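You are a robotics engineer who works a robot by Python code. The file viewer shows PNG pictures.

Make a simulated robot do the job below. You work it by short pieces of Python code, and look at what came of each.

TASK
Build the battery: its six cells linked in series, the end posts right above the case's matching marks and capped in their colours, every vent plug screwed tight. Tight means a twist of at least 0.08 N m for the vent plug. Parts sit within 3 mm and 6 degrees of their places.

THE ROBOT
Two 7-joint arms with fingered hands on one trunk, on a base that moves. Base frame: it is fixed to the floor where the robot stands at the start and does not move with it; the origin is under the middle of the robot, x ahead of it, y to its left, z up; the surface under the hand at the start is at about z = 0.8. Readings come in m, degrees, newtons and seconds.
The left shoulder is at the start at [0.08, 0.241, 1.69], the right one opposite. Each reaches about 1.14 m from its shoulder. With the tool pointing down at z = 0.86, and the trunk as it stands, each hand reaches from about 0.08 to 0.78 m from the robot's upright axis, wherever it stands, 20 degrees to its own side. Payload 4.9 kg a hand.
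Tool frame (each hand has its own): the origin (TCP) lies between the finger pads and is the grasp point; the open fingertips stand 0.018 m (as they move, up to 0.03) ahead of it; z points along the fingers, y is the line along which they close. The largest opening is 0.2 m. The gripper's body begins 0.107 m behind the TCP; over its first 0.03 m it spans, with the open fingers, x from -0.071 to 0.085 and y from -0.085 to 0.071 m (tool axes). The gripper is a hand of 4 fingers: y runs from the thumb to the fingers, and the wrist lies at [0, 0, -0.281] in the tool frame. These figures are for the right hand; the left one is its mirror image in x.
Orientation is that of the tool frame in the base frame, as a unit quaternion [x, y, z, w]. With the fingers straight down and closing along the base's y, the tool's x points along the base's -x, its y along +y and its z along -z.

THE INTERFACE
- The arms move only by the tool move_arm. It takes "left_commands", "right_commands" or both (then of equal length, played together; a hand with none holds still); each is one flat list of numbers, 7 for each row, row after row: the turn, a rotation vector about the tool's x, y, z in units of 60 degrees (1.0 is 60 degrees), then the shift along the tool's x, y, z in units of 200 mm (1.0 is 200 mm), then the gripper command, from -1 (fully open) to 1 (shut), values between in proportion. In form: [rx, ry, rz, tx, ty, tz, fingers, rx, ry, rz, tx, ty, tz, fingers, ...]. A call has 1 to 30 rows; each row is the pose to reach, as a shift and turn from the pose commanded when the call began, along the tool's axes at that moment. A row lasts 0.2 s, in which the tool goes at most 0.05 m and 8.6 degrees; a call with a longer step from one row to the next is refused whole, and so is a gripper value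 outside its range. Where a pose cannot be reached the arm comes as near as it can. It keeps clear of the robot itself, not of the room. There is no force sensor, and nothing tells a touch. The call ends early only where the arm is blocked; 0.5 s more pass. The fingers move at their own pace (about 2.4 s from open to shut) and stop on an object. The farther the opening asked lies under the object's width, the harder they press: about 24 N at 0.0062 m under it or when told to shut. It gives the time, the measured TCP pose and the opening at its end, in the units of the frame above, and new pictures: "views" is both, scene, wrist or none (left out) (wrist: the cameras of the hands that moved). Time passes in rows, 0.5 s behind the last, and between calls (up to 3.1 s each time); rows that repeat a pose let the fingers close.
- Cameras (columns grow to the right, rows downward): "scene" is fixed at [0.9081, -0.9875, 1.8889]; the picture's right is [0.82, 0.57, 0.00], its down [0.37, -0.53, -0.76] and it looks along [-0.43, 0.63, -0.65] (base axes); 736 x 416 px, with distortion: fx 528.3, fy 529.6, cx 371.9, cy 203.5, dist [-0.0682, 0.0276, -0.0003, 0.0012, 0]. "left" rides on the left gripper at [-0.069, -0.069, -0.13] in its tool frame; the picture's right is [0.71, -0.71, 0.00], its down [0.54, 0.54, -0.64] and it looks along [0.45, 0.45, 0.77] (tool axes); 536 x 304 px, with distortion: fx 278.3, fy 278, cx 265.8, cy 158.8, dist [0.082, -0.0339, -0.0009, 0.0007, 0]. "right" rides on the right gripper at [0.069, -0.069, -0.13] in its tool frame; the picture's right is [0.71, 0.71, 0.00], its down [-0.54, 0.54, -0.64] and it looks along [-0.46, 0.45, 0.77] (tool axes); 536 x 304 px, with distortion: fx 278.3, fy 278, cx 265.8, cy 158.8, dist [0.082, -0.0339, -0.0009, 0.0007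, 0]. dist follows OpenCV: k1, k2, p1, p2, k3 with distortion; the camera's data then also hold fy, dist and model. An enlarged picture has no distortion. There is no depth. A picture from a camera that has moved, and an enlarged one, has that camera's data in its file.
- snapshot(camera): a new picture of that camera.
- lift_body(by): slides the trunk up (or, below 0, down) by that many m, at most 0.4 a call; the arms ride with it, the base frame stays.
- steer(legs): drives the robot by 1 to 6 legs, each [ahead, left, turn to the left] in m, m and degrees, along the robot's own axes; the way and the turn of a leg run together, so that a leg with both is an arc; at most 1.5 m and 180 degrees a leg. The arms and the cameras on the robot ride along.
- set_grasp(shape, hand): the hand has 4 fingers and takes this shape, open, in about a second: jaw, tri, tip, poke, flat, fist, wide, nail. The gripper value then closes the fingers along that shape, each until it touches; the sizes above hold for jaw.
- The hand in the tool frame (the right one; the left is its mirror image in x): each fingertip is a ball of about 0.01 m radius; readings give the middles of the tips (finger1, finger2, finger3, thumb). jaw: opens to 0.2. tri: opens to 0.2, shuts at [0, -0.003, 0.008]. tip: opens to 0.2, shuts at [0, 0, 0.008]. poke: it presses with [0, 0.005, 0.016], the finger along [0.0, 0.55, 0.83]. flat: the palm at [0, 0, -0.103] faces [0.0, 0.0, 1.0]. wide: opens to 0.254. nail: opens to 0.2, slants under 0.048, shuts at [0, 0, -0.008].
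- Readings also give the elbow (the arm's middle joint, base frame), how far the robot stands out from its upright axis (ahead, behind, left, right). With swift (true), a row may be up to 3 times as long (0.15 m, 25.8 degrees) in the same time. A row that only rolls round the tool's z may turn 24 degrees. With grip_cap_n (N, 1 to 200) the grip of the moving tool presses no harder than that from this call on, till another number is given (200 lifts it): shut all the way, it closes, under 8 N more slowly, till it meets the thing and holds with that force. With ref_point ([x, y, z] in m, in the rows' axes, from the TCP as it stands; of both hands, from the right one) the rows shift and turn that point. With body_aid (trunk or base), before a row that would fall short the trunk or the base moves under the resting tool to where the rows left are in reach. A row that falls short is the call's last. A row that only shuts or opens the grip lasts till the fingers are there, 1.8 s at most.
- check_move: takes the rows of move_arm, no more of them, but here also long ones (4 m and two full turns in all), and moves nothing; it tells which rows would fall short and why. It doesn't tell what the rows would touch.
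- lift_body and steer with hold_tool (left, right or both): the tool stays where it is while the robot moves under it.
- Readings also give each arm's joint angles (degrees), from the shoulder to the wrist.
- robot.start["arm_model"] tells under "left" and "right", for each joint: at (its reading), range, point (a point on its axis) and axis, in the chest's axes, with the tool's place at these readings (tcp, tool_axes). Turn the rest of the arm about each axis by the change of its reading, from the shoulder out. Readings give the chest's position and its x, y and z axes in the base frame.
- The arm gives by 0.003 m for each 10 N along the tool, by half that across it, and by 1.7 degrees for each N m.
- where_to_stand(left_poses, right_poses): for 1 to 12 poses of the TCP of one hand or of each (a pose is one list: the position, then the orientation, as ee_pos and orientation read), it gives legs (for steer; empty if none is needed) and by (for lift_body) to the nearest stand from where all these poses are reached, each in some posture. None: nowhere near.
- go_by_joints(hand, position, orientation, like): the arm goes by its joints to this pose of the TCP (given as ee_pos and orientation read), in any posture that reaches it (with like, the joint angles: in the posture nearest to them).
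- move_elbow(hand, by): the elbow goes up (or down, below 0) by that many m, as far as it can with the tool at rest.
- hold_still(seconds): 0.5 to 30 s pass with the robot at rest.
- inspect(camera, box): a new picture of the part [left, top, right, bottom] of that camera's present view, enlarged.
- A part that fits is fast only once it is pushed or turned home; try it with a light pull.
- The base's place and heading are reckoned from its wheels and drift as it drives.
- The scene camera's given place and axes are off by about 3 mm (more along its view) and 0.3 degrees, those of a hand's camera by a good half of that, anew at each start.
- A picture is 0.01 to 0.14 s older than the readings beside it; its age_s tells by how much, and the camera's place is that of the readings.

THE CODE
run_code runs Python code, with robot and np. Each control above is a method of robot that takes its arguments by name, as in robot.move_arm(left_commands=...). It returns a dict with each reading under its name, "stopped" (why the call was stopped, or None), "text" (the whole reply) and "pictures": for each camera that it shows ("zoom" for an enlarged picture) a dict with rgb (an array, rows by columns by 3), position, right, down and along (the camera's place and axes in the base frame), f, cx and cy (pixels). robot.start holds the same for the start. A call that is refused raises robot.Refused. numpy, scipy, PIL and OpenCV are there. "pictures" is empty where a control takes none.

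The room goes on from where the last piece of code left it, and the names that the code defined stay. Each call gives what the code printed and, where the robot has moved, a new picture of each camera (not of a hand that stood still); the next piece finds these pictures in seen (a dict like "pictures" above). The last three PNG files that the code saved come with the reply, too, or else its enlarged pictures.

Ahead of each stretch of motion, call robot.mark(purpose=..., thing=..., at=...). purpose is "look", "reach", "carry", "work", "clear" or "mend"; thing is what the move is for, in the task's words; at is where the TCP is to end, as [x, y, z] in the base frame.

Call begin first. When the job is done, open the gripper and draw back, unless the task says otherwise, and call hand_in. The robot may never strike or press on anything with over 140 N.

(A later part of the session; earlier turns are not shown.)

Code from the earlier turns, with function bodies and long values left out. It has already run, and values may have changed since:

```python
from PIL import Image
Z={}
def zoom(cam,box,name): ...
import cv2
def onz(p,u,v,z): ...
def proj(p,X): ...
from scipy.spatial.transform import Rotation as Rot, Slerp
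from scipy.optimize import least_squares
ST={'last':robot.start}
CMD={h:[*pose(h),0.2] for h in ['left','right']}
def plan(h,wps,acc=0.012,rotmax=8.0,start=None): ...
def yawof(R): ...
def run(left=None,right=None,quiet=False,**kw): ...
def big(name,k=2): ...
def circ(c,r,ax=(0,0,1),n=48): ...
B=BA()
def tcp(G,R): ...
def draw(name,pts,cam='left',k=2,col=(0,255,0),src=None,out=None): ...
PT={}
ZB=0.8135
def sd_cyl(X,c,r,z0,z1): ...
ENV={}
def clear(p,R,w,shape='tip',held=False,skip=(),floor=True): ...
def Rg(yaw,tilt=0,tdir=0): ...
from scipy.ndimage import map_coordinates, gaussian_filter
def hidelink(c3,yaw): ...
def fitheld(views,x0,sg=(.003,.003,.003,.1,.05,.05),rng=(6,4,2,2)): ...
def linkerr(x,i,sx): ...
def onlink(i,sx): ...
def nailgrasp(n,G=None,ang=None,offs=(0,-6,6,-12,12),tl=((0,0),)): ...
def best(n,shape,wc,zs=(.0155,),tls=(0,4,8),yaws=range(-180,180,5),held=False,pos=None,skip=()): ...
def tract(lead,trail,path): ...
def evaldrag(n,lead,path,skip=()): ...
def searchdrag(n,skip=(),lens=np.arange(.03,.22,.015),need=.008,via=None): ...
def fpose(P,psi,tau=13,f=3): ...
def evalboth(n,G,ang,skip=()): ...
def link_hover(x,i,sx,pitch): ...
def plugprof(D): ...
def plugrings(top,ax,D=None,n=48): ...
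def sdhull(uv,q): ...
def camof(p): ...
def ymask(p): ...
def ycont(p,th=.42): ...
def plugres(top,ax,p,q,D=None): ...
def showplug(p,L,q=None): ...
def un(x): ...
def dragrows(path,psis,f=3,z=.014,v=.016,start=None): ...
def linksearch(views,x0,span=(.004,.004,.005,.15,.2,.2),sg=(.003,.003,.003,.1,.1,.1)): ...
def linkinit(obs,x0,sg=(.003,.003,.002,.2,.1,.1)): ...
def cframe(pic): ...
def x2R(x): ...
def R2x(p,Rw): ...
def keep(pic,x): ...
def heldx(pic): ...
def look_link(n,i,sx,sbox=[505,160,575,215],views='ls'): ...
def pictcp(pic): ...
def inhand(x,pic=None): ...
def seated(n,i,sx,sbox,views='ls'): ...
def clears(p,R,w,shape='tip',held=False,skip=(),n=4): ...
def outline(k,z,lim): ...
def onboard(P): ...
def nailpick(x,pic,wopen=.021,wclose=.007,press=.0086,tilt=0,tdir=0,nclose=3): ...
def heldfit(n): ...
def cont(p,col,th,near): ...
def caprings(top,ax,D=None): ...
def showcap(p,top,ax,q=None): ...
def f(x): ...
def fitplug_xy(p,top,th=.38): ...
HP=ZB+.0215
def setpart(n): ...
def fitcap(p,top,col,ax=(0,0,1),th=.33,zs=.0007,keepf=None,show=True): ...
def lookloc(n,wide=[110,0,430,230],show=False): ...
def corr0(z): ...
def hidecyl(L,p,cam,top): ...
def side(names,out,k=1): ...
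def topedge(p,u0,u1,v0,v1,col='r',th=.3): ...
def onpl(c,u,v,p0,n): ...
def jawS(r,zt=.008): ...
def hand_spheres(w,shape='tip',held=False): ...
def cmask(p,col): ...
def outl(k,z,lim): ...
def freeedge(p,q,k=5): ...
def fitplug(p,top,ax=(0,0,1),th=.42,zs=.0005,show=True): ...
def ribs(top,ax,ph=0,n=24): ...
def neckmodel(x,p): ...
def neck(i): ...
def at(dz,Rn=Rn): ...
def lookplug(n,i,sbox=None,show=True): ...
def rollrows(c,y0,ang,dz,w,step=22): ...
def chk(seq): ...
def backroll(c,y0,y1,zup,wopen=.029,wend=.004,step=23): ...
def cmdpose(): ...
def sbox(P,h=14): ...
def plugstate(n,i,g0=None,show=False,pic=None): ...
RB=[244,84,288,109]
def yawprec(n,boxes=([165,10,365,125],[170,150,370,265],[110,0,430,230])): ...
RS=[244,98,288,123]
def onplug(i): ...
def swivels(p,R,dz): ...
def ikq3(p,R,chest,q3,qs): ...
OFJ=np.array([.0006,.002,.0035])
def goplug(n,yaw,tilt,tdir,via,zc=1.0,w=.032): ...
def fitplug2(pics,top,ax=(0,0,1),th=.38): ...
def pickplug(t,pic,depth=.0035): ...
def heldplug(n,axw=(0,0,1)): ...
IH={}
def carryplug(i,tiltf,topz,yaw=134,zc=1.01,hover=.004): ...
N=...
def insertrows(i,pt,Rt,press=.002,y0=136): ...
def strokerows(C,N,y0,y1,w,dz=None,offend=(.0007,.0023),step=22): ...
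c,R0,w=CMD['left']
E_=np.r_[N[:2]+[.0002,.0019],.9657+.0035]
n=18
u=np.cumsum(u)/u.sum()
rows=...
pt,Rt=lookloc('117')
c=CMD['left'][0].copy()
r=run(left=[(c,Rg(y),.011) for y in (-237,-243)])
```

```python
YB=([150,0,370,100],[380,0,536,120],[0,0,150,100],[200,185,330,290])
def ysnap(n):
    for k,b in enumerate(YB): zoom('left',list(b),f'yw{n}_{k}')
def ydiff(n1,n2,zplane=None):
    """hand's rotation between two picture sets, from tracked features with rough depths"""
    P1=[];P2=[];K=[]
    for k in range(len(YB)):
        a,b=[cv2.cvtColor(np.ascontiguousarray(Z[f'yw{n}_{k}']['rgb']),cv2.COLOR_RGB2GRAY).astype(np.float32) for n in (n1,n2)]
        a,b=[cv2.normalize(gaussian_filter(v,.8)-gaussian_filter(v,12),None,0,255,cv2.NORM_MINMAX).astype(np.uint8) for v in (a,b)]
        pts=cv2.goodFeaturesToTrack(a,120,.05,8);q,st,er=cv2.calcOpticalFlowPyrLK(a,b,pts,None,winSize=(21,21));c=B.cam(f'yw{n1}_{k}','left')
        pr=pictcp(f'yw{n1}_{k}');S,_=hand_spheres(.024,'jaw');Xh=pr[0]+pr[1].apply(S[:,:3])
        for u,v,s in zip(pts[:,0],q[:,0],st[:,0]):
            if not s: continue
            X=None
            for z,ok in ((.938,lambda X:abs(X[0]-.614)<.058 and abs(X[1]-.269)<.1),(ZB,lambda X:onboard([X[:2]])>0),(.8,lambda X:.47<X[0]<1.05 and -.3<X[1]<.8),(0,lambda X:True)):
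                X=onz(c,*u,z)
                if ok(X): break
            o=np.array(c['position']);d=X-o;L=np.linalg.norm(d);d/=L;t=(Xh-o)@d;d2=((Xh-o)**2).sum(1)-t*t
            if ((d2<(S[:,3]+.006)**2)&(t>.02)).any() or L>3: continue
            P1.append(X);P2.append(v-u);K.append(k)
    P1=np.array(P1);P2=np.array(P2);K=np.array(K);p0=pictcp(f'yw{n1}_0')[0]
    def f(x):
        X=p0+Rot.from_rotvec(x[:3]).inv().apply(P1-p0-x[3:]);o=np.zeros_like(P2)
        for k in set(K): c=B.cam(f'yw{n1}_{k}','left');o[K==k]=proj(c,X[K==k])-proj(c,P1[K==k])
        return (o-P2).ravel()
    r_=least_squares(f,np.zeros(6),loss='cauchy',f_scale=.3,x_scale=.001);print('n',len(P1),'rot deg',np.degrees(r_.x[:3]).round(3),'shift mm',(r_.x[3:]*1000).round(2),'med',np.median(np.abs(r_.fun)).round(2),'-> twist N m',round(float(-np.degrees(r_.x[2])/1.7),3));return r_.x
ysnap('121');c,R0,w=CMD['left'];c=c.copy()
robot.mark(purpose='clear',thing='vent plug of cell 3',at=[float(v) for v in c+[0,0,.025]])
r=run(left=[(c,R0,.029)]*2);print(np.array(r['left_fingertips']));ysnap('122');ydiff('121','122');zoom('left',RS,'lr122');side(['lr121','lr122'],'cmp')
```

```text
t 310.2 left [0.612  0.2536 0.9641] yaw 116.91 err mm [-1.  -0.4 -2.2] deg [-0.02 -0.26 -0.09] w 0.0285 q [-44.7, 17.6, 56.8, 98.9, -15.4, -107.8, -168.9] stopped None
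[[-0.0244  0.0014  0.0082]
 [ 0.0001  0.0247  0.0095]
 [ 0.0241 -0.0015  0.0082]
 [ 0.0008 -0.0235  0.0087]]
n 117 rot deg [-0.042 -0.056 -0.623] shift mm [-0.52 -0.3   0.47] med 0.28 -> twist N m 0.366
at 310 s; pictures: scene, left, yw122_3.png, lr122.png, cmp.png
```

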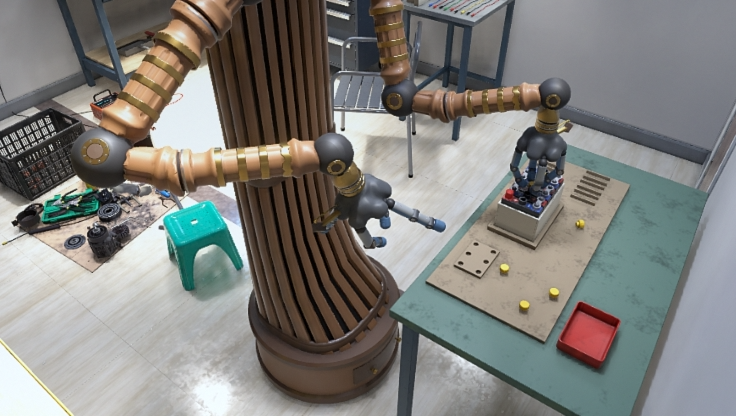

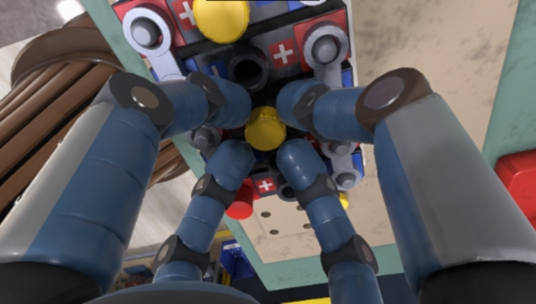

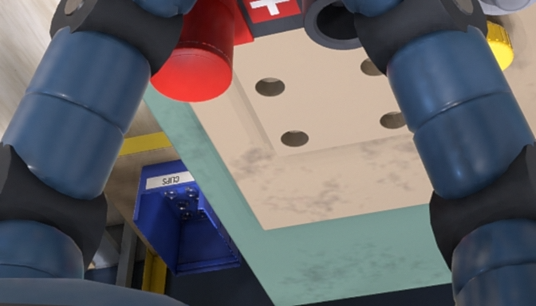

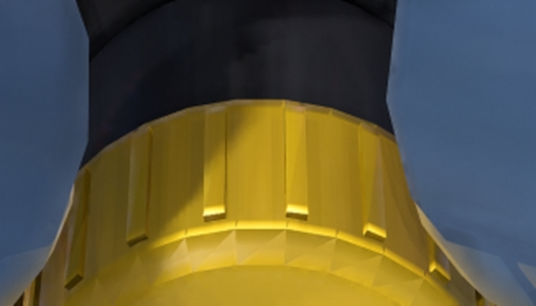

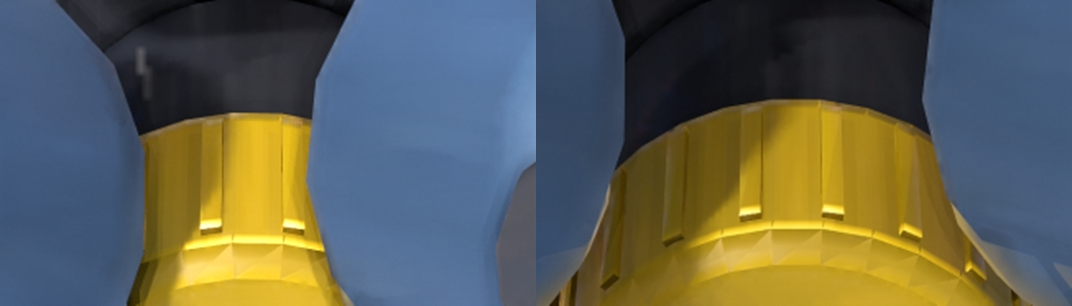

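```python
print(RS,RB,YB,OFJ,ZB,HP)
for i in range(1,7): print(i,neck(i).round(4))
```

```text
[244, 98, 288, 123] [244, 84, 288, 109] ([150, 0, 370, 100], [380, 0, 536, 120], [0, 0, 150, 100], [200, 185, 330, 290]) [0.0006 0.002  0.0035] 0.8135 0.835
1 [0.6124 0.1869 0.9445]
2 [0.6128 0.2196 0.9445]
3 [0.6128 0.2521 0.9445]
4 [0.6138 0.2849 0.9445]
5 [0.6149 0.3193 0.9445]
6 [0.616  0.3513 0.9445]
at 310 s; pictures: none, as the robot has not moved
```

```python
zoom('scene',[330,60,730,286],'ov')
zoom('left',[0,0,536,304],'ovl')
```

```text
at 310 s; pictures: ov.png, ovl.png
```

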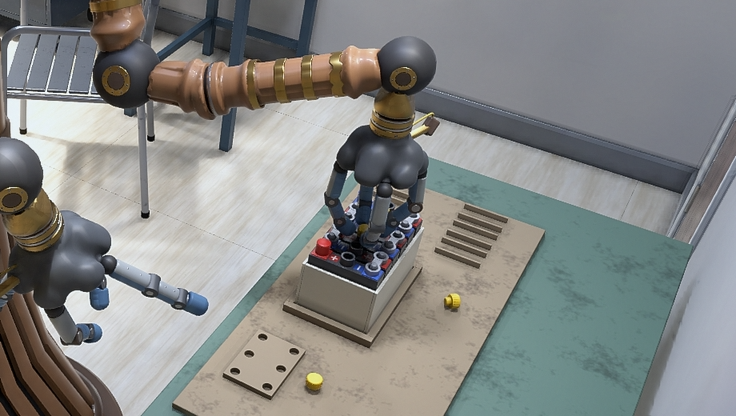

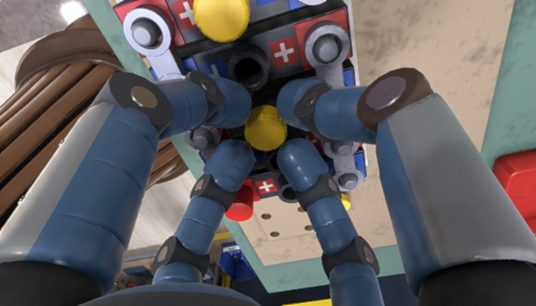

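```python
onplug(3)
print(yawof(CMD['left'][1]), ST['last']['left_joint_angles'] if 'left_joint_angles' in ST['last'] else list(ST['last'].keys()))
N5=neck(5)+[-.0006,0,0]
for zb in (.9545,.953,.9515):
  for y in (-206,-214,-226,-236,-244):
    print(zb,y,[clears(np.r_[N5[:2],zb+.008],Rg(y),w,'jaw',False,['plug5','neck5'],n=2) for w in (.029,.0225)])
g=plugstate('5z',5)
```

```text
117.0 ['stopped', 'text', 't', 'left_ee_pos', 'left_orientation', 'left_grip_width', 'left_shape', 'left_fingertips', 'left_joint angles', 'left_elbow', 'right_ee_pos', 'right_orientation', 'right_grip_width', 'right_shape', 'right_fingertips', 'right_joint angles', 'right_elbow', "left joints allow a turn about the tool's z of", 'trunk travel left (down, up)', 'robot x, y, heading', 'stands out', 'chest position', 'chest axes', 'pictures']
0.9545 -206 [[(0.8, 'neck6', 'f4s2'), (1.4, 'neck4', 'f2s2')], [(1.3, 'neck6', 'f4s2'), (2.1, 'neck4', 'f2s2')]]
0.9545 -214 [[(0.9, 'capB', 'f1s2'), (2.0, 'neck6', 'f4s2')], [(2.5, 'neck6', 'f4s2'), (2.9, 'capB', 'f1s2')]]
0.9545 -226 [[(1.1, 'capB', 'f1s2'), (5.2, 'neck6', 'f4s2')], [(3.1, 'capB', 'f1s2'), (5.3, 'neck6', 'f4s2')]]
0.9545 -236 [[(3.2, 'capB', 'f1s2'), (3.2, 'neck4', 'f3s2')], [(3.5, 'neck6', 'f1s2'), (3.7, 'neck4', 'f3s2')]]
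0.9545 -244 [[(1.5, 'neck4', 'f3s2'), (1.5, 'neck6', 'f1s2')], [(2.0, 'neck6', 'f1s2'), (2.1, 'neck4', 'f3s2')]]
0.953 -206 [[(-0.6, 'neck6', 'f4s2'), (0.1, 'neck4', 'f2s2')], [(-0.1, 'neck6', 'f4s2'), (0.8, 'neck4', 'f2s2')]]
0.953 -214 [[(-0.2, 'capB', 'f1s2'), (0.8, 'neck6', 'f4s2')], [(1.3, 'neck6', 'f4s2'), (1.9, 'capB', 'f1s2')]]
0.953 -226 [[(-0.0, 'capB', 'f1s2'), (4.2, 'neck6', 'f4s2')], [(2.1, 'capB', 'f1s2'), (4.3, 'neck6', 'f4s2')]]
0.953 -236 [[(2.0, 'neck4', 'f3s2'), (2.0, 'neck6', 'f1s2')], [(2.4, 'neck6', 'f1s2'), (2.6, 'neck4', 'f3s2')]]
0.953 -244 [[(0.1, 'neck4', 'f3s2'), (0.1, 'neck6', 'f1s2')], [(0.7, 'neck6', 'f1s2'), (0.9, 'neck4', 'f3s2')]]
0.9515 -206 [[(-2.1, 'neck6', 'f4s2'), (-1.2, 'neck4', 'f2s2')], [(-1.4, 'neck6', 'f4s2'), (-0.4, 'neck4', 'f2s2')]]
0.9515 -214 [[(-1.3, 'capB', 'f1s2'), (-0.5, 'neck6', 'f4s2')], [(0.1, 'neck6', 'f4s2'), (0.8, 'capB', 'f1s2')]]
0.9515 -226 [[(-1.0, 'capB', 'f1s2'), (3.3, 'neck6', 'f4s2')], [(1.0, 'capB', 'f1s2'), (3.4, 'neck6', 'f4s2')]]
0.9515 -236 [[(0.9, 'neck4', 'f3s2'), (1.0, 'neck6', 'f1s2')], [(1.4, 'neck6', 'f1s2'), (1.6, 'neck4', 'f3s2')]]
0.9515 -244 [[(-1.2, 'neck4', 'f3s2'), (-1.2, 'neck6', 'f1s2')], [(-0.6, 'neck6', 'f1s2'), (-0.3, 'neck4', 'f3s2')]]
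5z cell 5 gap mm 0.95 rib phase 15.6 amp 0.7
at 310 s; pictures: sp5z.png
```

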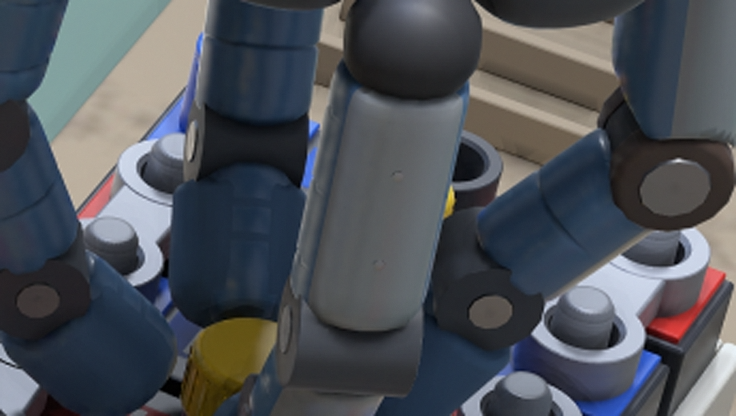

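```python
c,R0,w=CMD['left'];G5=np.r_[N5[:2],.9627]+OFJ
rows=plan('left',[dict(p=c+[0,0,.030],v=.02,b=.014),dict(p=G5+[0,0,.032],R=Rg(-220),v=.035,b=.014,w=.028),dict(p=G5+[0,0,.016],v=.015)],rotmax=8)
cl_=[clear(p-OFJ,R_,w_,'jaw')  for p,R_,w_ in rows];print(len(rows),cl_)
if min(cl_)[0]>.0012:
    robot.mark(purpose='reach',thing='vent plug of cell 5',at=[float(v) for v in G5])
    run(left=rows)
    pt,Rt=lookloc('5t');print(pt,CMD['left'][0]-pt,yawof(Rt));plugstate('5t',5)
```

```text
7 [(0.0057, 'plug3', 'f4s2'), (0.0166, 'plug3', 'f3s2'), (0.018, 'plug3', 'f3s2'), (0.0193, 'plug5', 'f1s2'), (0.0198, 'plug5', 'f4s2'), (0.0151, 'plug5', 'f3s2'), (0.0075, 'plug5', 'f3s2')]
t 312.1 left [0.6153 0.3225 0.981 ] yaw 139.87 err mm [ 0.4  1.2 -1.2] deg [-0.19 -0.18 -0.13] w 0.0285 q [-39.7, 22.3, 62.5, 99.0, -20.4, -108.4, -157.9] stopped None
locate n 362 med 0.26 cam [-0.6  0.9  0.3] [ 0.02  0.   -0.03]
[0.6143 0.3215 0.9805] [ 0.0006 -0.0002  0.0017] 139.83405449386044
5t cell 5 gap mm 0.5 rib phase 13.0 amp 2.5
at 312 s; pictures: scene, left, la5t.png, lb5t.png, sp5t.png
```

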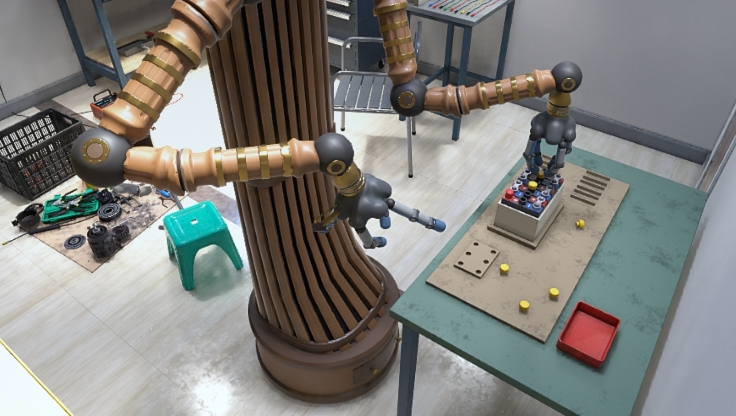

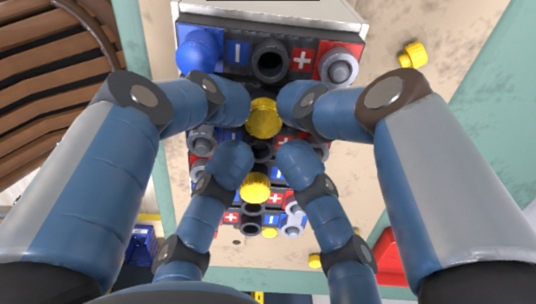

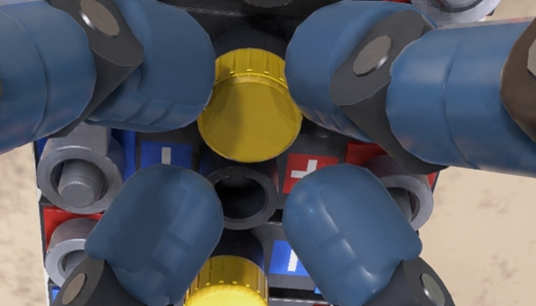

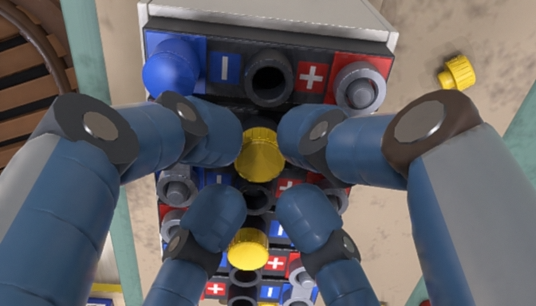

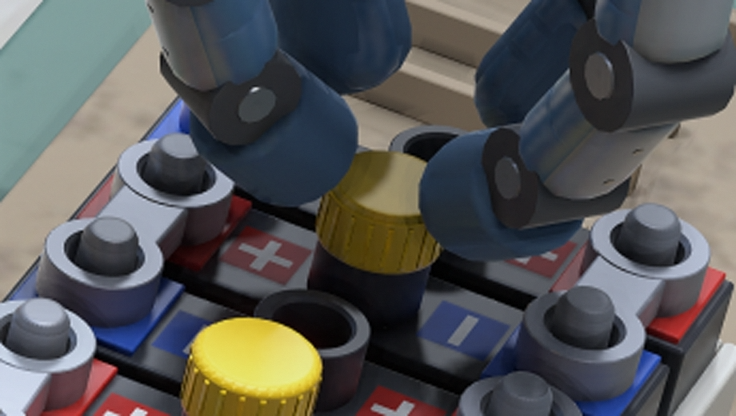

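```python
c,R0,w=CMD['left'];G5=np.array([c[0],c[1]-.0016,.9654])
rows=[(np.r_[G5[:2],.977],R0,w),(np.r_[G5[:2],.970],R0,w),(G5,R0,w)]+[(G5,R0,.012)]*3
r=run(left=rows,grip_cap_n=14)
print(np.round(np.array(r['left_fingertips'])*1000,1))
pt,Rt=lookloc('5u');print(pt,CMD['left'][0]-pt,yawof(Rt));plugstate('5u',5);zoom('left',RS,'r5u')
```

```text
t 314.3 left [0.6155 0.3197 0.9619] yaw 139.87 err mm [ 0.6  0.  -3.5] deg [-0.19 -0.18 -0.13] w 0.0199 q [-40.3, 21.2, 62.7, 97.3, -19.2, -106.3, -156.6] stopped None
[[-19.6  -0.3   7.3]
 [  0.4  18.7   8.5]
 [ 19.1   0.    8.3]
 [  0.  -18.2   7.1]]
locate n 240 med 0.22 cam [0.3 0.7 0.7] [-0.03 -0.06 -0.01]
[0.6143 0.3186 0.962 ] [0.0006 0.0011 0.0034] 139.80786591247727
5u cell 5 gap mm 0.45 rib phase 10.5 amp 2.4
at 314 s; pictures: scene, left, lb5u.png, sp5u.png, r5u.png
```

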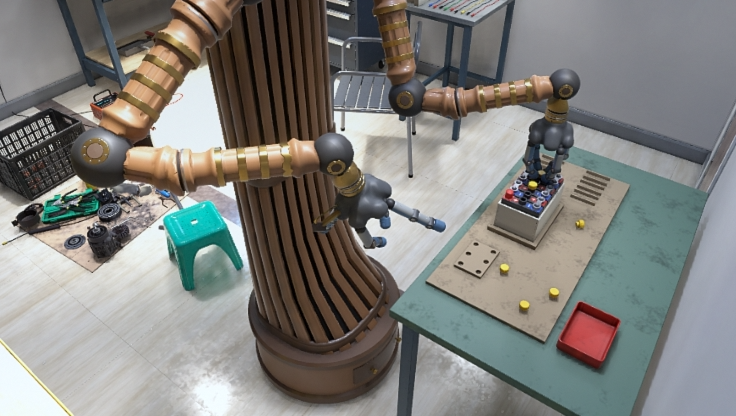

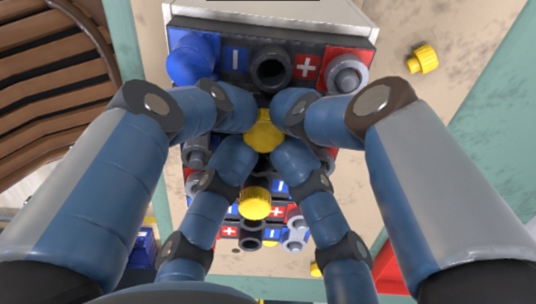

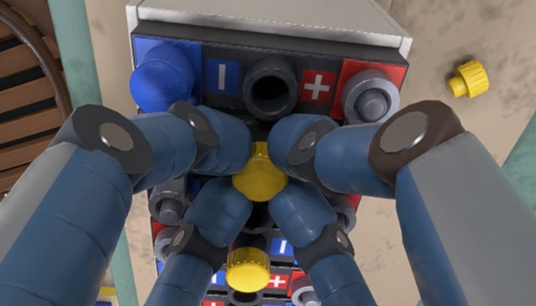

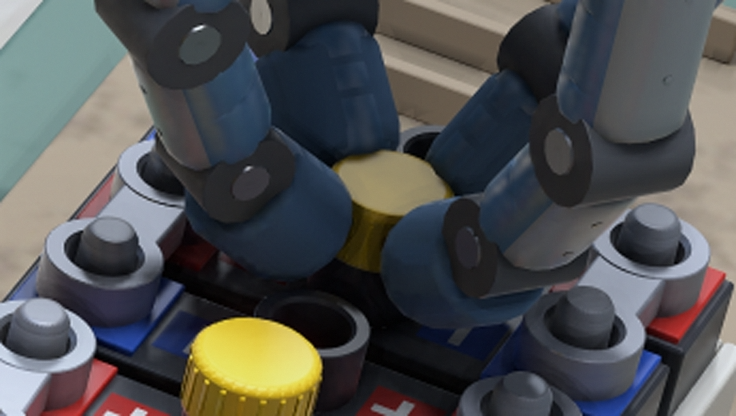

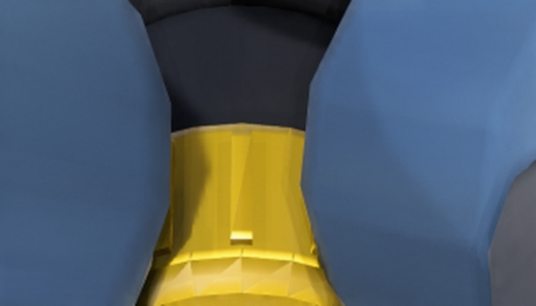

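```python
robot.mark(purpose='work',thing='vent plug of cell 5',at=[float(v) for v in G5])
G5b=G5+[0,.0004,.0003]
r=run(left=[(G5b,Rg(y),.012) for y in (-225,-232,-238,-241)])
print(np.round(np.array(r['left_fingertips'])*1000,1))
plugstate('5v',5);zoom('left',RS,'r5v');ysnap('5v');side(['r5u','r5v'],'cmp')
```

```text
t 315.6 left [0.6156 0.3209 0.9627] yaw 119.59 err mm [ 0.7  0.8 -3. ] deg [ 0.04 -0.16  0.59] w 0.0198 q [-33.2, 17.4, 51.7, 97.5, -14.1, -107.7, -172.1] stopped None
[[-17.6   2.9   7.5]
 [  5.5  19.5   8. ]
 [ 19.3  -4.    8.1]
 [  0.  -18.2   7.1]]
5v cell 5 gap mm 0.45 rib phase 8.8 amp 2.1
at 316 s; pictures: scene, left, yw5v_2.png, yw5v_3.png, cmp.png
```

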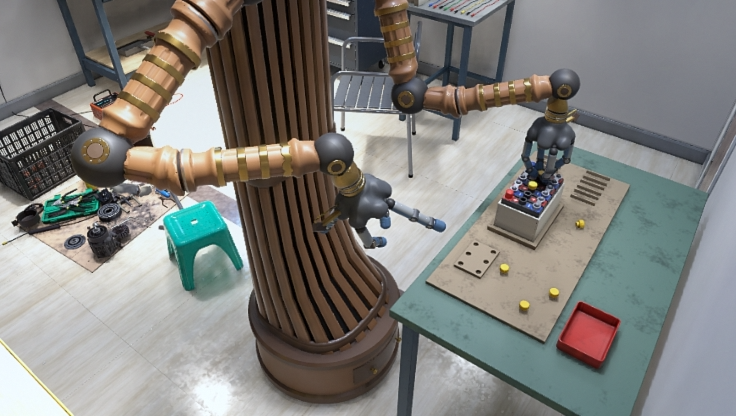

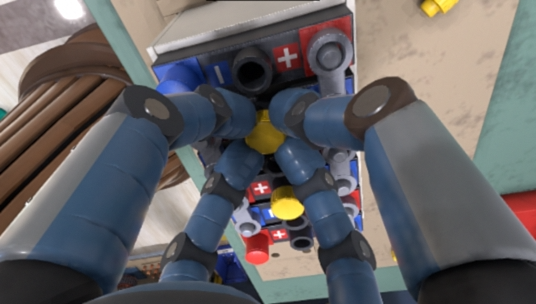

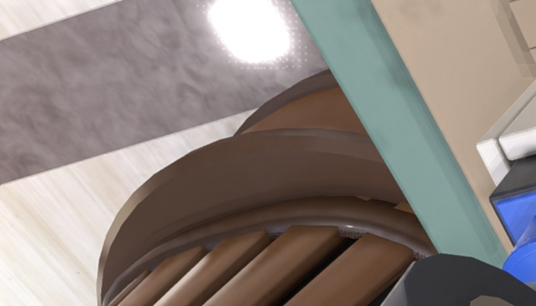

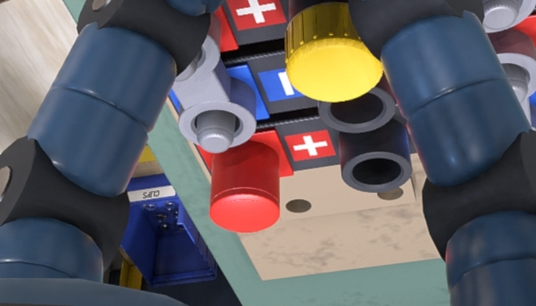

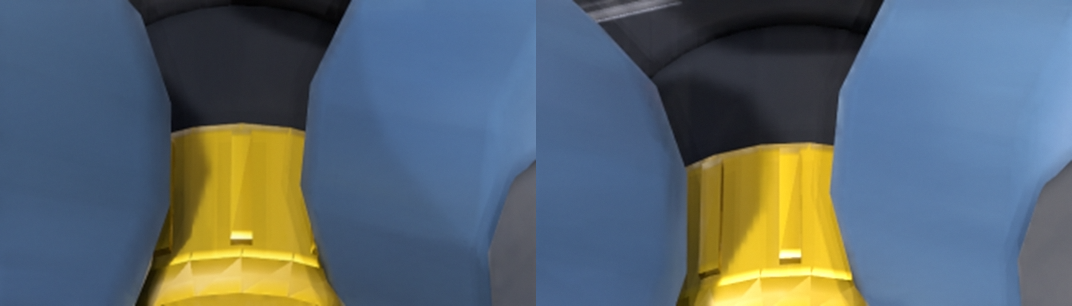

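```python
robot.mark(purpose='clear',thing='vent plug of cell 5',at=[float(v) for v in G5b+[0,0,.03]])
r=run(left=[(G5b,Rg(-241),.029)])
ysnap('5w');ydiff('5v','5w');plugstate('5w',5)
ENV['plug5']=lambda X:sd_cyl(X,N5,.0122,.9445,.9574)
rows,TA,RA,mc=goplug('A',50,0,0,via=-241)
print([ (np.round(p,3).tolist()) for p,R_,w_ in rows[:5]])
print(clears(TA-OFJ,RA,.032,'jaw',False,['A']))
```

```text
t 316.9 left [0.6154 0.3206 0.9627] yaw 118.92 err mm [ 0.5  0.5 -3. ] deg [ 0.06  0.1  -0.08] w 0.0305 q [-33.1, 17.5, 51.5, 97.5, -14.3, -107.9, -172.7] stopped None
n 68 rot deg [-0.005  0.095 -0.502] shift mm [-0.44 -0.49  1.4 ] med 0.39 -> twist N m 0.295
5w cell 5 gap mm 0.4 rib phase 19.5 amp 2.3
20 (-0.0059, 'plug5') [125, 136, 152, 171, -171, -153, -134, -116, -98, -79, -61, -42, -24, -6, 13, 31, 46, 50, 50, 50]
[[0.616, 0.315, 0.967], [0.617, 0.304, 0.97], [0.618, 0.29, 0.974], [0.62, 0.273, 0.979], [0.622, 0.256, 0.983]]
[(11.1, 'plate', 'f2s2'), (60.5, 'Bp', 'f4s1'), (83.1, 'case', 'f1s0'), (84.6, 'heads', 'palm')]
at 317 s; pictures: scene, left, yw5w_2.png, yw5w_3.png, sp5w.png
```

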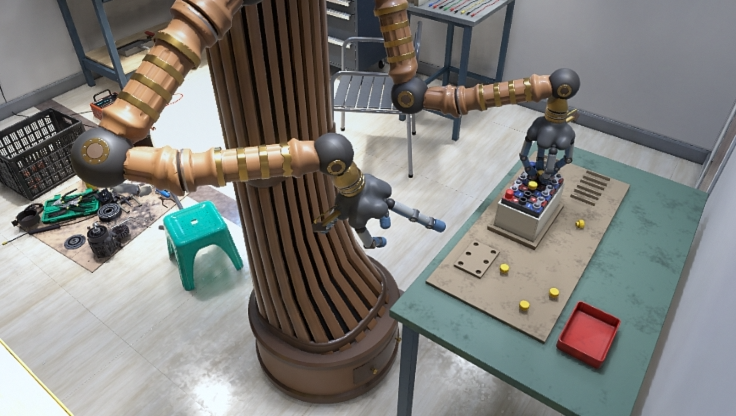

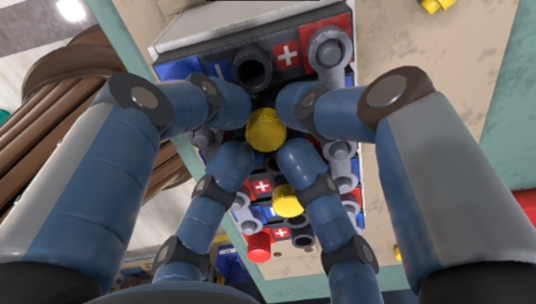

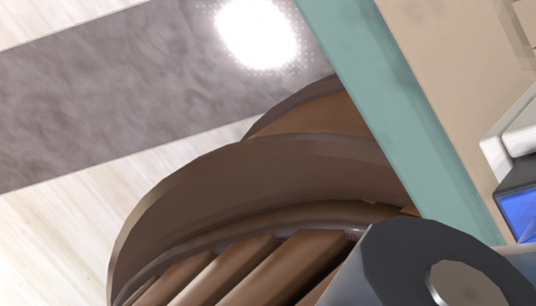

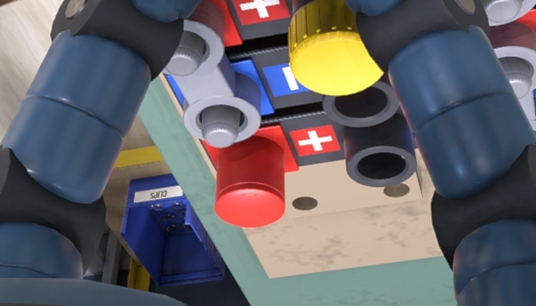

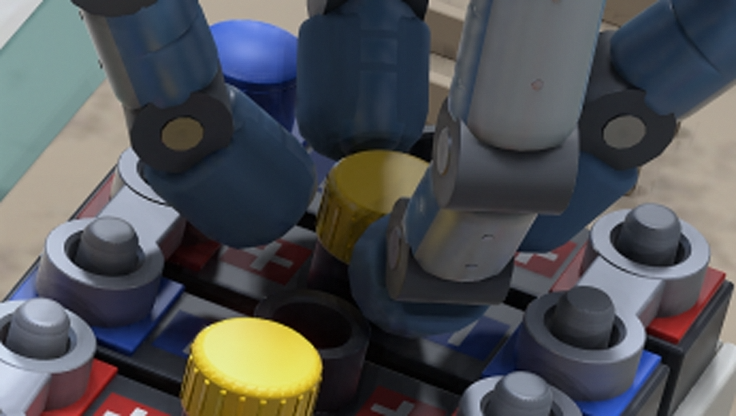

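```python
def goplug(n,yaw,tilt,tdir,via,zc=1.0,w=.032,rise=.034):
    R=Rg(yaw,tilt,tdir);T=tcp(PT[n]-[0,0,.0035],R)+OFJ;up=R.apply([0,0,-1]);c,R0,w0=CMD['left'];y0=via
    A=np.r_[(c[:2]+T[:2])/2,zc];Bq=T+up*.12;Bq[2]=min(zc,Bq[2]);c1=c+[0,0,rise]
    ys=np.linspace(y0,yaw,4);wp=[dict(p=c1,R=Rg(y0+8),v=.025,b=.018),dict(p=c1+(A-c1)*.6+[0,0,.006],R=Rg(ys[1],tilt/3,tdir),b=.03,w=w),dict(p=A+(Bq-A)*.55+[0,0,.012],R=Rg(ys[2],tilt*2/3,tdir),b=.03),dict(p=T+up*.075,R=R,b=.03),dict(p=T+up*.028,v=.025)]
    rows=plan('left',wp,rotmax=19);cl_=[clear(p-OFJ,R_,w_,'jaw',False,[n])[:2] for p,R_,w_ in rows];print(len(rows),min(cl_),[c_[0] for c_ in cl_],[round(yawof(R_)) for p,R_,w_ in rows]);return rows,T,R,min(cl_)[0]
rows,TA,RA,mc=goplug('A',50,0,0,via=-241)
if mc>.002:
    robot.mark(purpose='reach',thing='vent plug',at=[float(v) for v in TA])
    run(left=rows,swift=True,grip_cap_n=8)
    zoom('left',[205,60,335,190],'pA');tA=fitplug('pA',PT['A'],zs=.00005)
```

```text
20 (0.0055, 'plug5') [0.0055, 0.0193, 0.0223, 0.0234, 0.025, 0.0258, 0.0256, 0.0325, 0.0324, 0.0341, 0.0439, 0.0595, 0.0596, 0.0606, 0.0674, 0.0761, 0.0803, 0.0621, 0.0421, 0.0333] [122, 130, 145, 164, -177, -159, -140, -121, -102, -83, -65, -46, -27, -8, 10, 29, 45, 50, 50, 50]
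t 321.3 left [0.6473 0.0258 0.868 ] yaw 49.80 err mm [-0.7  1.4 -3. ] deg [-0.1  -0.05 -0.2 ] w 0.0311 q [-63.0, 58.4, 107.6, 74.0, -61.6, -66.7, 117.7] stopped None
plug [0.6496 0.026  0.835 ]  n 104 med 0.13
at 321 s; pictures: scene, left, pA.png
```

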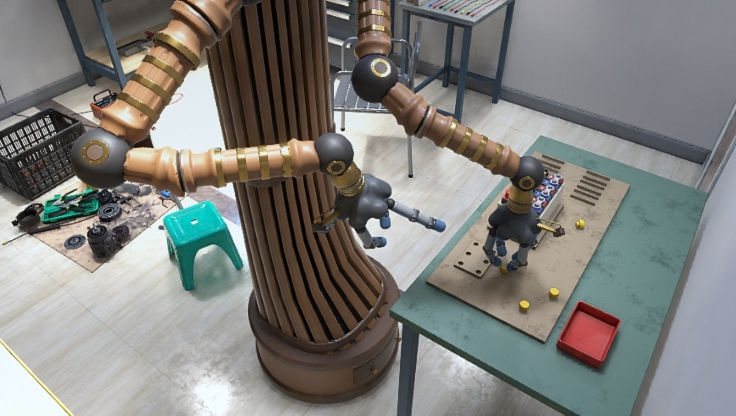

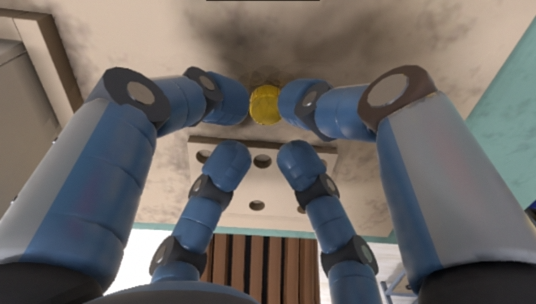

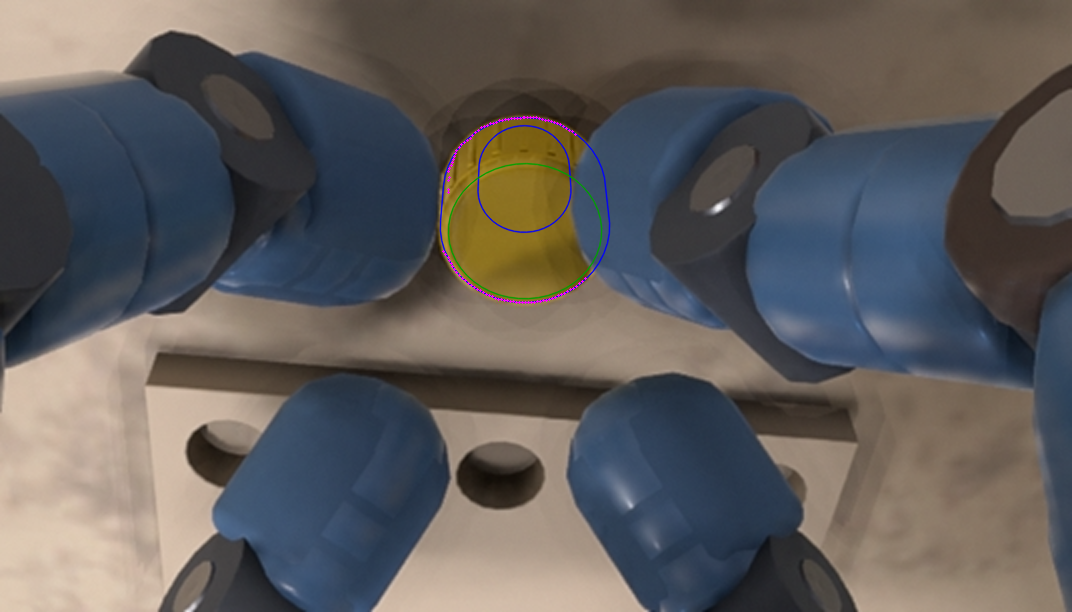

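```python
Z['lpA']=Z['pA'];tA=fitplug('lpA',PT['A'],zs=.00005)
tA2=fitplug('lpA',PT['A'],zs=.01,show=False)
```

```text
plug [0.6485 0.0239 0.835 ] rel [  1.2  -2.8 -32.5] tool [ 1.3 -2.6 32.5] pictcp-cmd [-0.5  3.5 -0.9] n 104 med 0.57
plug [0.6471 0.024  0.8325] rel [ -0.2  -2.6 -34.9] tool [ 2.1 -1.4 34.9] pictcp-cmd [-0.5  3.5 -0.9] n 104 med 0.13
at 321 s; pictures: lpA.png
```

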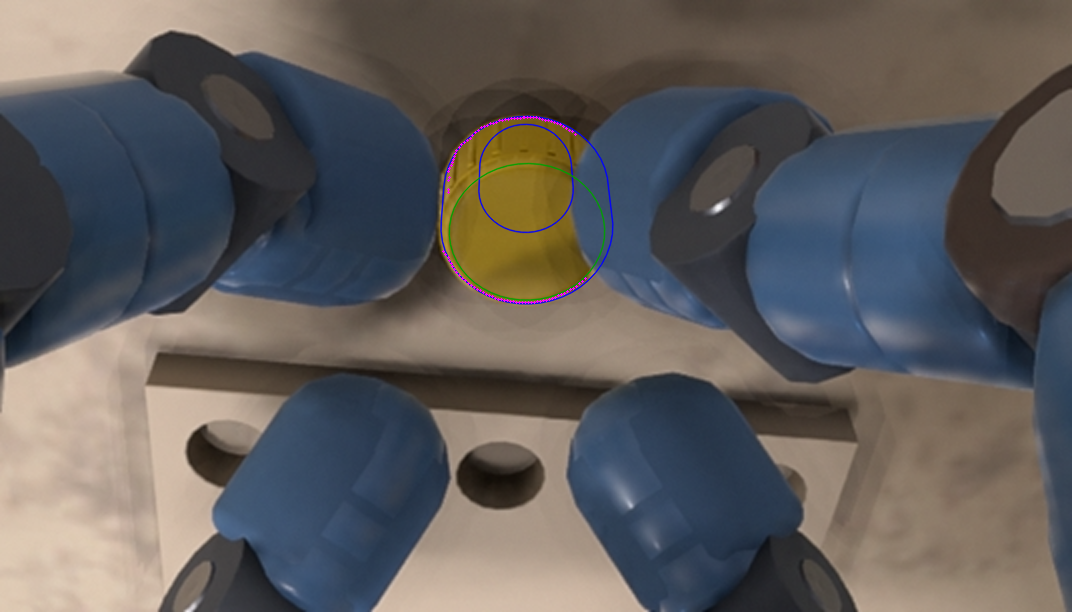

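```python
pp,R_=pictcp('lpA');tA=pp+R_.apply([.0012,-.0025,.0328]);print(tA)
rows=pickplug(tA,'lpA',.0035)
r=run(left=rows,grip_cap_n=8);ENV.pop('A')
print(np.round(np.array(r['left_fingertips'])*1000,1))
heldplug('hA')
```

```text
[0.6485 0.024  0.8347]
shift [  1.2  -2.6 -28.3]
t 324.6 left [0.648  0.0209 0.854 ] yaw 49.80 err mm [-1.3 -0.9 -2.7] deg [-0.16 -0.2  -0.2 ] w 0.021 q [-62.4, 57.3, 107.2, 71.3, -61.3, -65.6, 119.3] stopped None
[[-19.7   0.8   7.5]
 [ -0.7  21.    7.3]
 [ 19.4   0.    8. ]
 [  0.1 -17.7   8.5]]
at 325 s; pictures: scene, left, lhA.png
```

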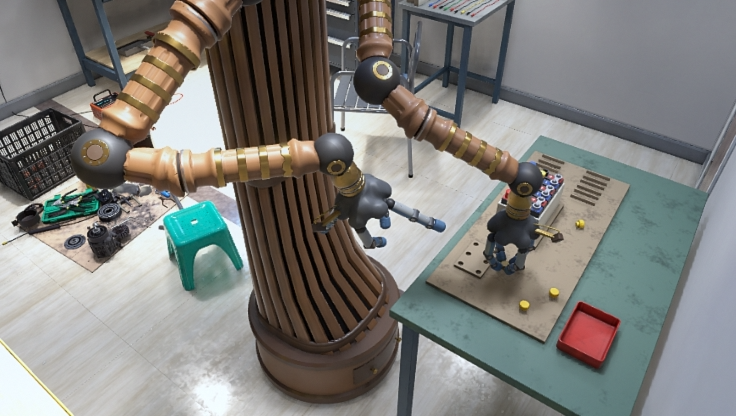

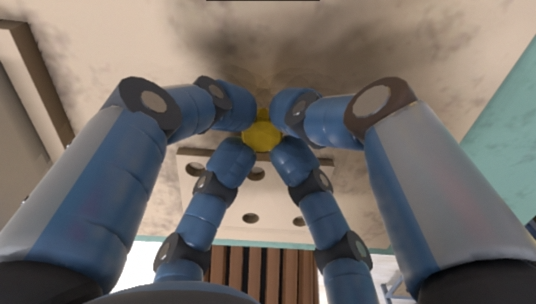

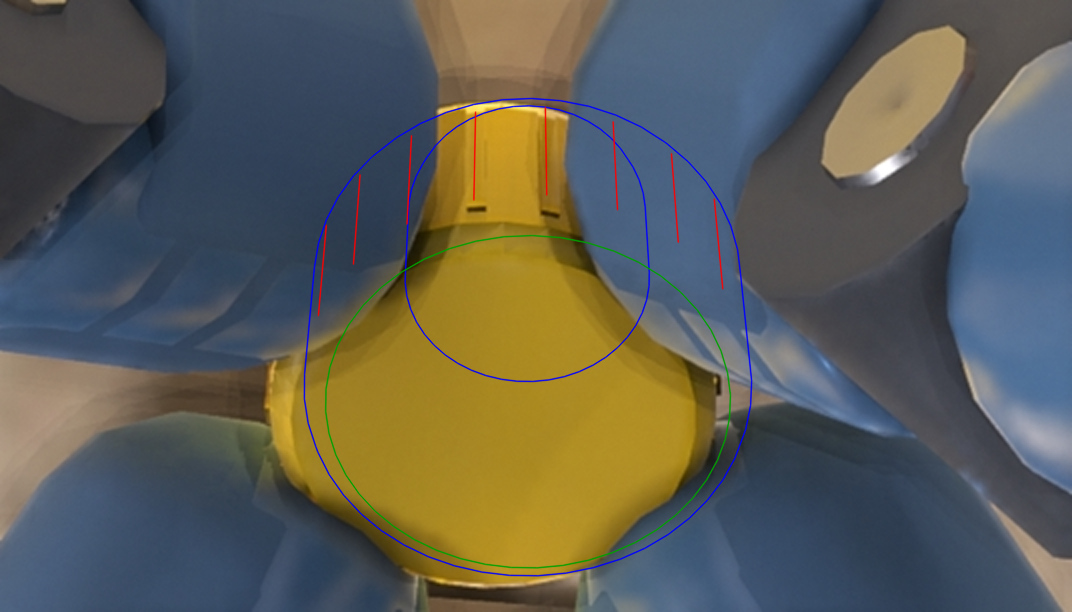

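```python
def carryplug(i,tiltf,topz,yaw=134,zc=1.01,hover=.004,exy=(.0003,0)):
    c,R0,w=CMD['left'];up=R0.apply([0,0,-1]);axt=R0.inv().apply([0,0,1])*tiltf+np.array([0,0,-1])*(1-tiltf);axt/=np.linalg.norm(axt)
    foot=np.array([*exy,.008])-axt*(.0215-(.008-topz));IH.update(axt=axt,foot=foot,topz=topz)
    R=Rg(yaw);v=R.apply(axt);rv=np.cross(v,[0,0,1]);R=Rot.from_rotvec(rv)*R;N=neck(i);Hc=N+[0,0,hover]-R.apply(foot)+OFJ
    A=np.r_[c[:2]+(Hc-c)[:2]*.12,zc];Rm=Slerp([0,1],Rot.concatenate([R0,R]))(.4)
    rows=plan('left',[dict(p=A,R=Rm,v=.042,b=.06),dict(p=Hc+[0,0,.024],R=R,v=.04,b=.022),dict(p=Hc,v=.012)],acc=.01,rotmax=14)
    cl_=[clear(p-OFJ,R_,.02,'jaw')[:2] for p,R_,w_ in rows];cf=[round(float(min(f(np.array([p-OFJ+R_.apply(foot)])).min() for f in ENV.values()))-.007,3) for p,R_,w_ in rows];print(len(rows),min(cl_),cf)
    return rows,Hc,min(cl_)[0]
rows,Hc,mc=carryplug(1,0,.005,134,exy=(-.0004,.0013))
N=neck(1)
for z in (.9685,.967,.9655):
    print(z,min((clear(np.r_[N[:2],z],Rg(y),.020,'jaw',False,['neck1']),y) for y in range(-243,138,6)))
if mc>.003:
    robot.mark(purpose='carry',thing='vent plug',at=[float(v) for v in Hc-[0,0,.007]])
    run(left=rows,swift=True)
    print(np.round(np.array(ST['last']['left_fingertips'])*1000,1))
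    pt,Rt=lookloc('1a');print(pt,CMD['left'][0]-pt,yawof(Rt),'foot-neck',((pt+Rt.apply(IH['foot'])-N)*1000).round(1));zoom('scene',sbox(N+[0,0,.008],26),'s1a')
```

```text
12 (0.014, 'neck1') [0.038, 0.049, 0.073, 0.108, 0.116, 0.093, 0.059, 0.032, 0.022, 0.017, 0.006, -0.002]
0.9685 ((0.0022, 'capR', 'f1s2'), -183)
0.967 ((0.0011, 'capR', 'f1s2'), -183)
0.9655 ((-0.0002, 'capR', 'f1s2'), -183)
t 327.5 left [0.6149 0.1893 0.976 ] yaw 133.95 err mm [ 0.7 -0.2 -2.5] deg [ 0.3   0.12 -0.05] w 0.0203 q [-56.2, 71.0, 114.7, 99.2, -66.0, -70.2, 172.6] stopped None
[[-20.    0.3   8.2]
 [ -0.8  20.5   6.9]
 [ 19.4   0.    8. ]
 [  0.6 -19.4   8.2]]
locate n 151 med 0.23 cam [-0.1  0.5  0.8] [-0.01  0.02 -0.36]
[0.6139 0.1887 0.9759] [0.0003 0.0008 0.0027] 134.37116476806497 foot-neck [0.1 1.3 4.8]
at 327 s; pictures: scene, left, la1a.png, lb1a.png, s1a.png
```

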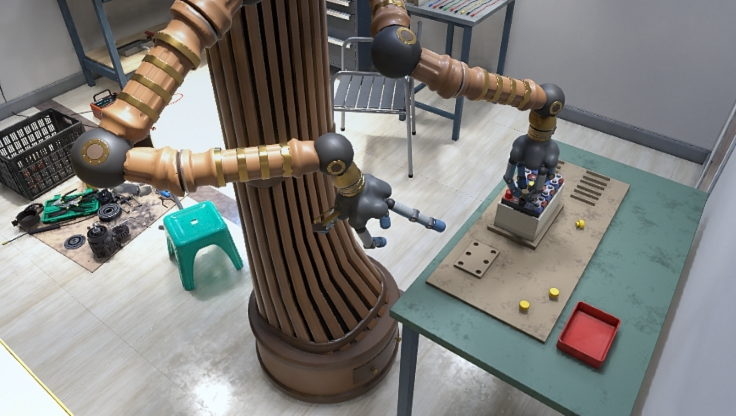

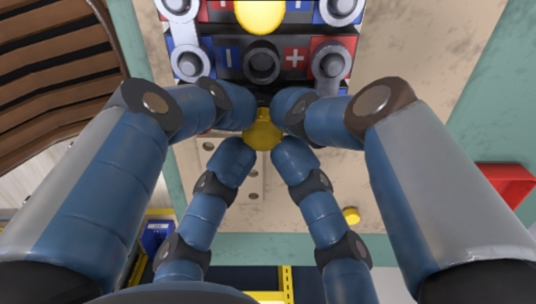

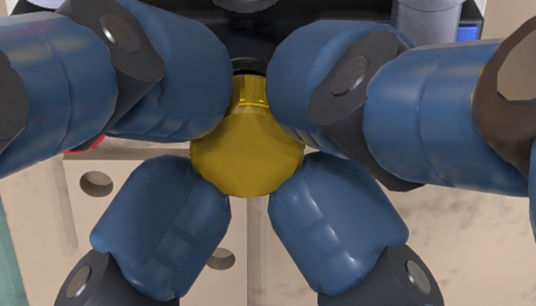

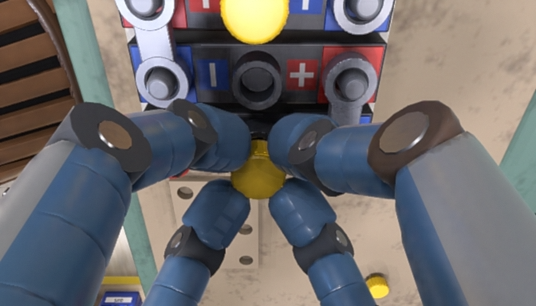

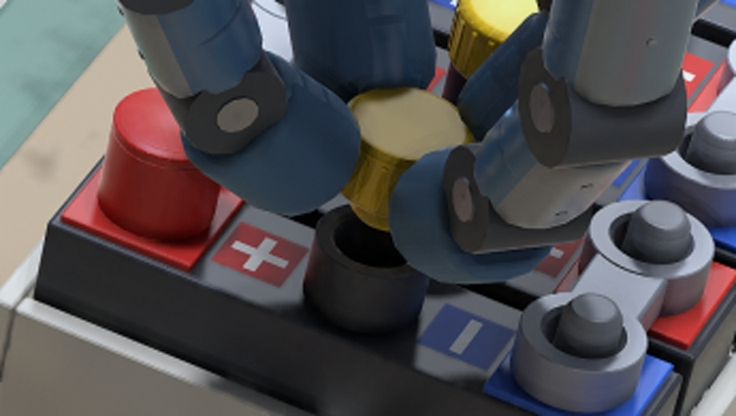

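```python
heldplug('hA2')
top=pt+Rt.apply(IH['foot'])+[0,0,.0215]
showplug('s1a',[(top,(0,0,1))]);im=np.array(Image.open('s1a.png'));draw('s1a',[circ(N,.0109,(0,0,1)),circ(N,.0075,(0,0,1))],'scene',src=im)
```

```text
at 327 s; pictures: lhA2.png, s1a.png
```

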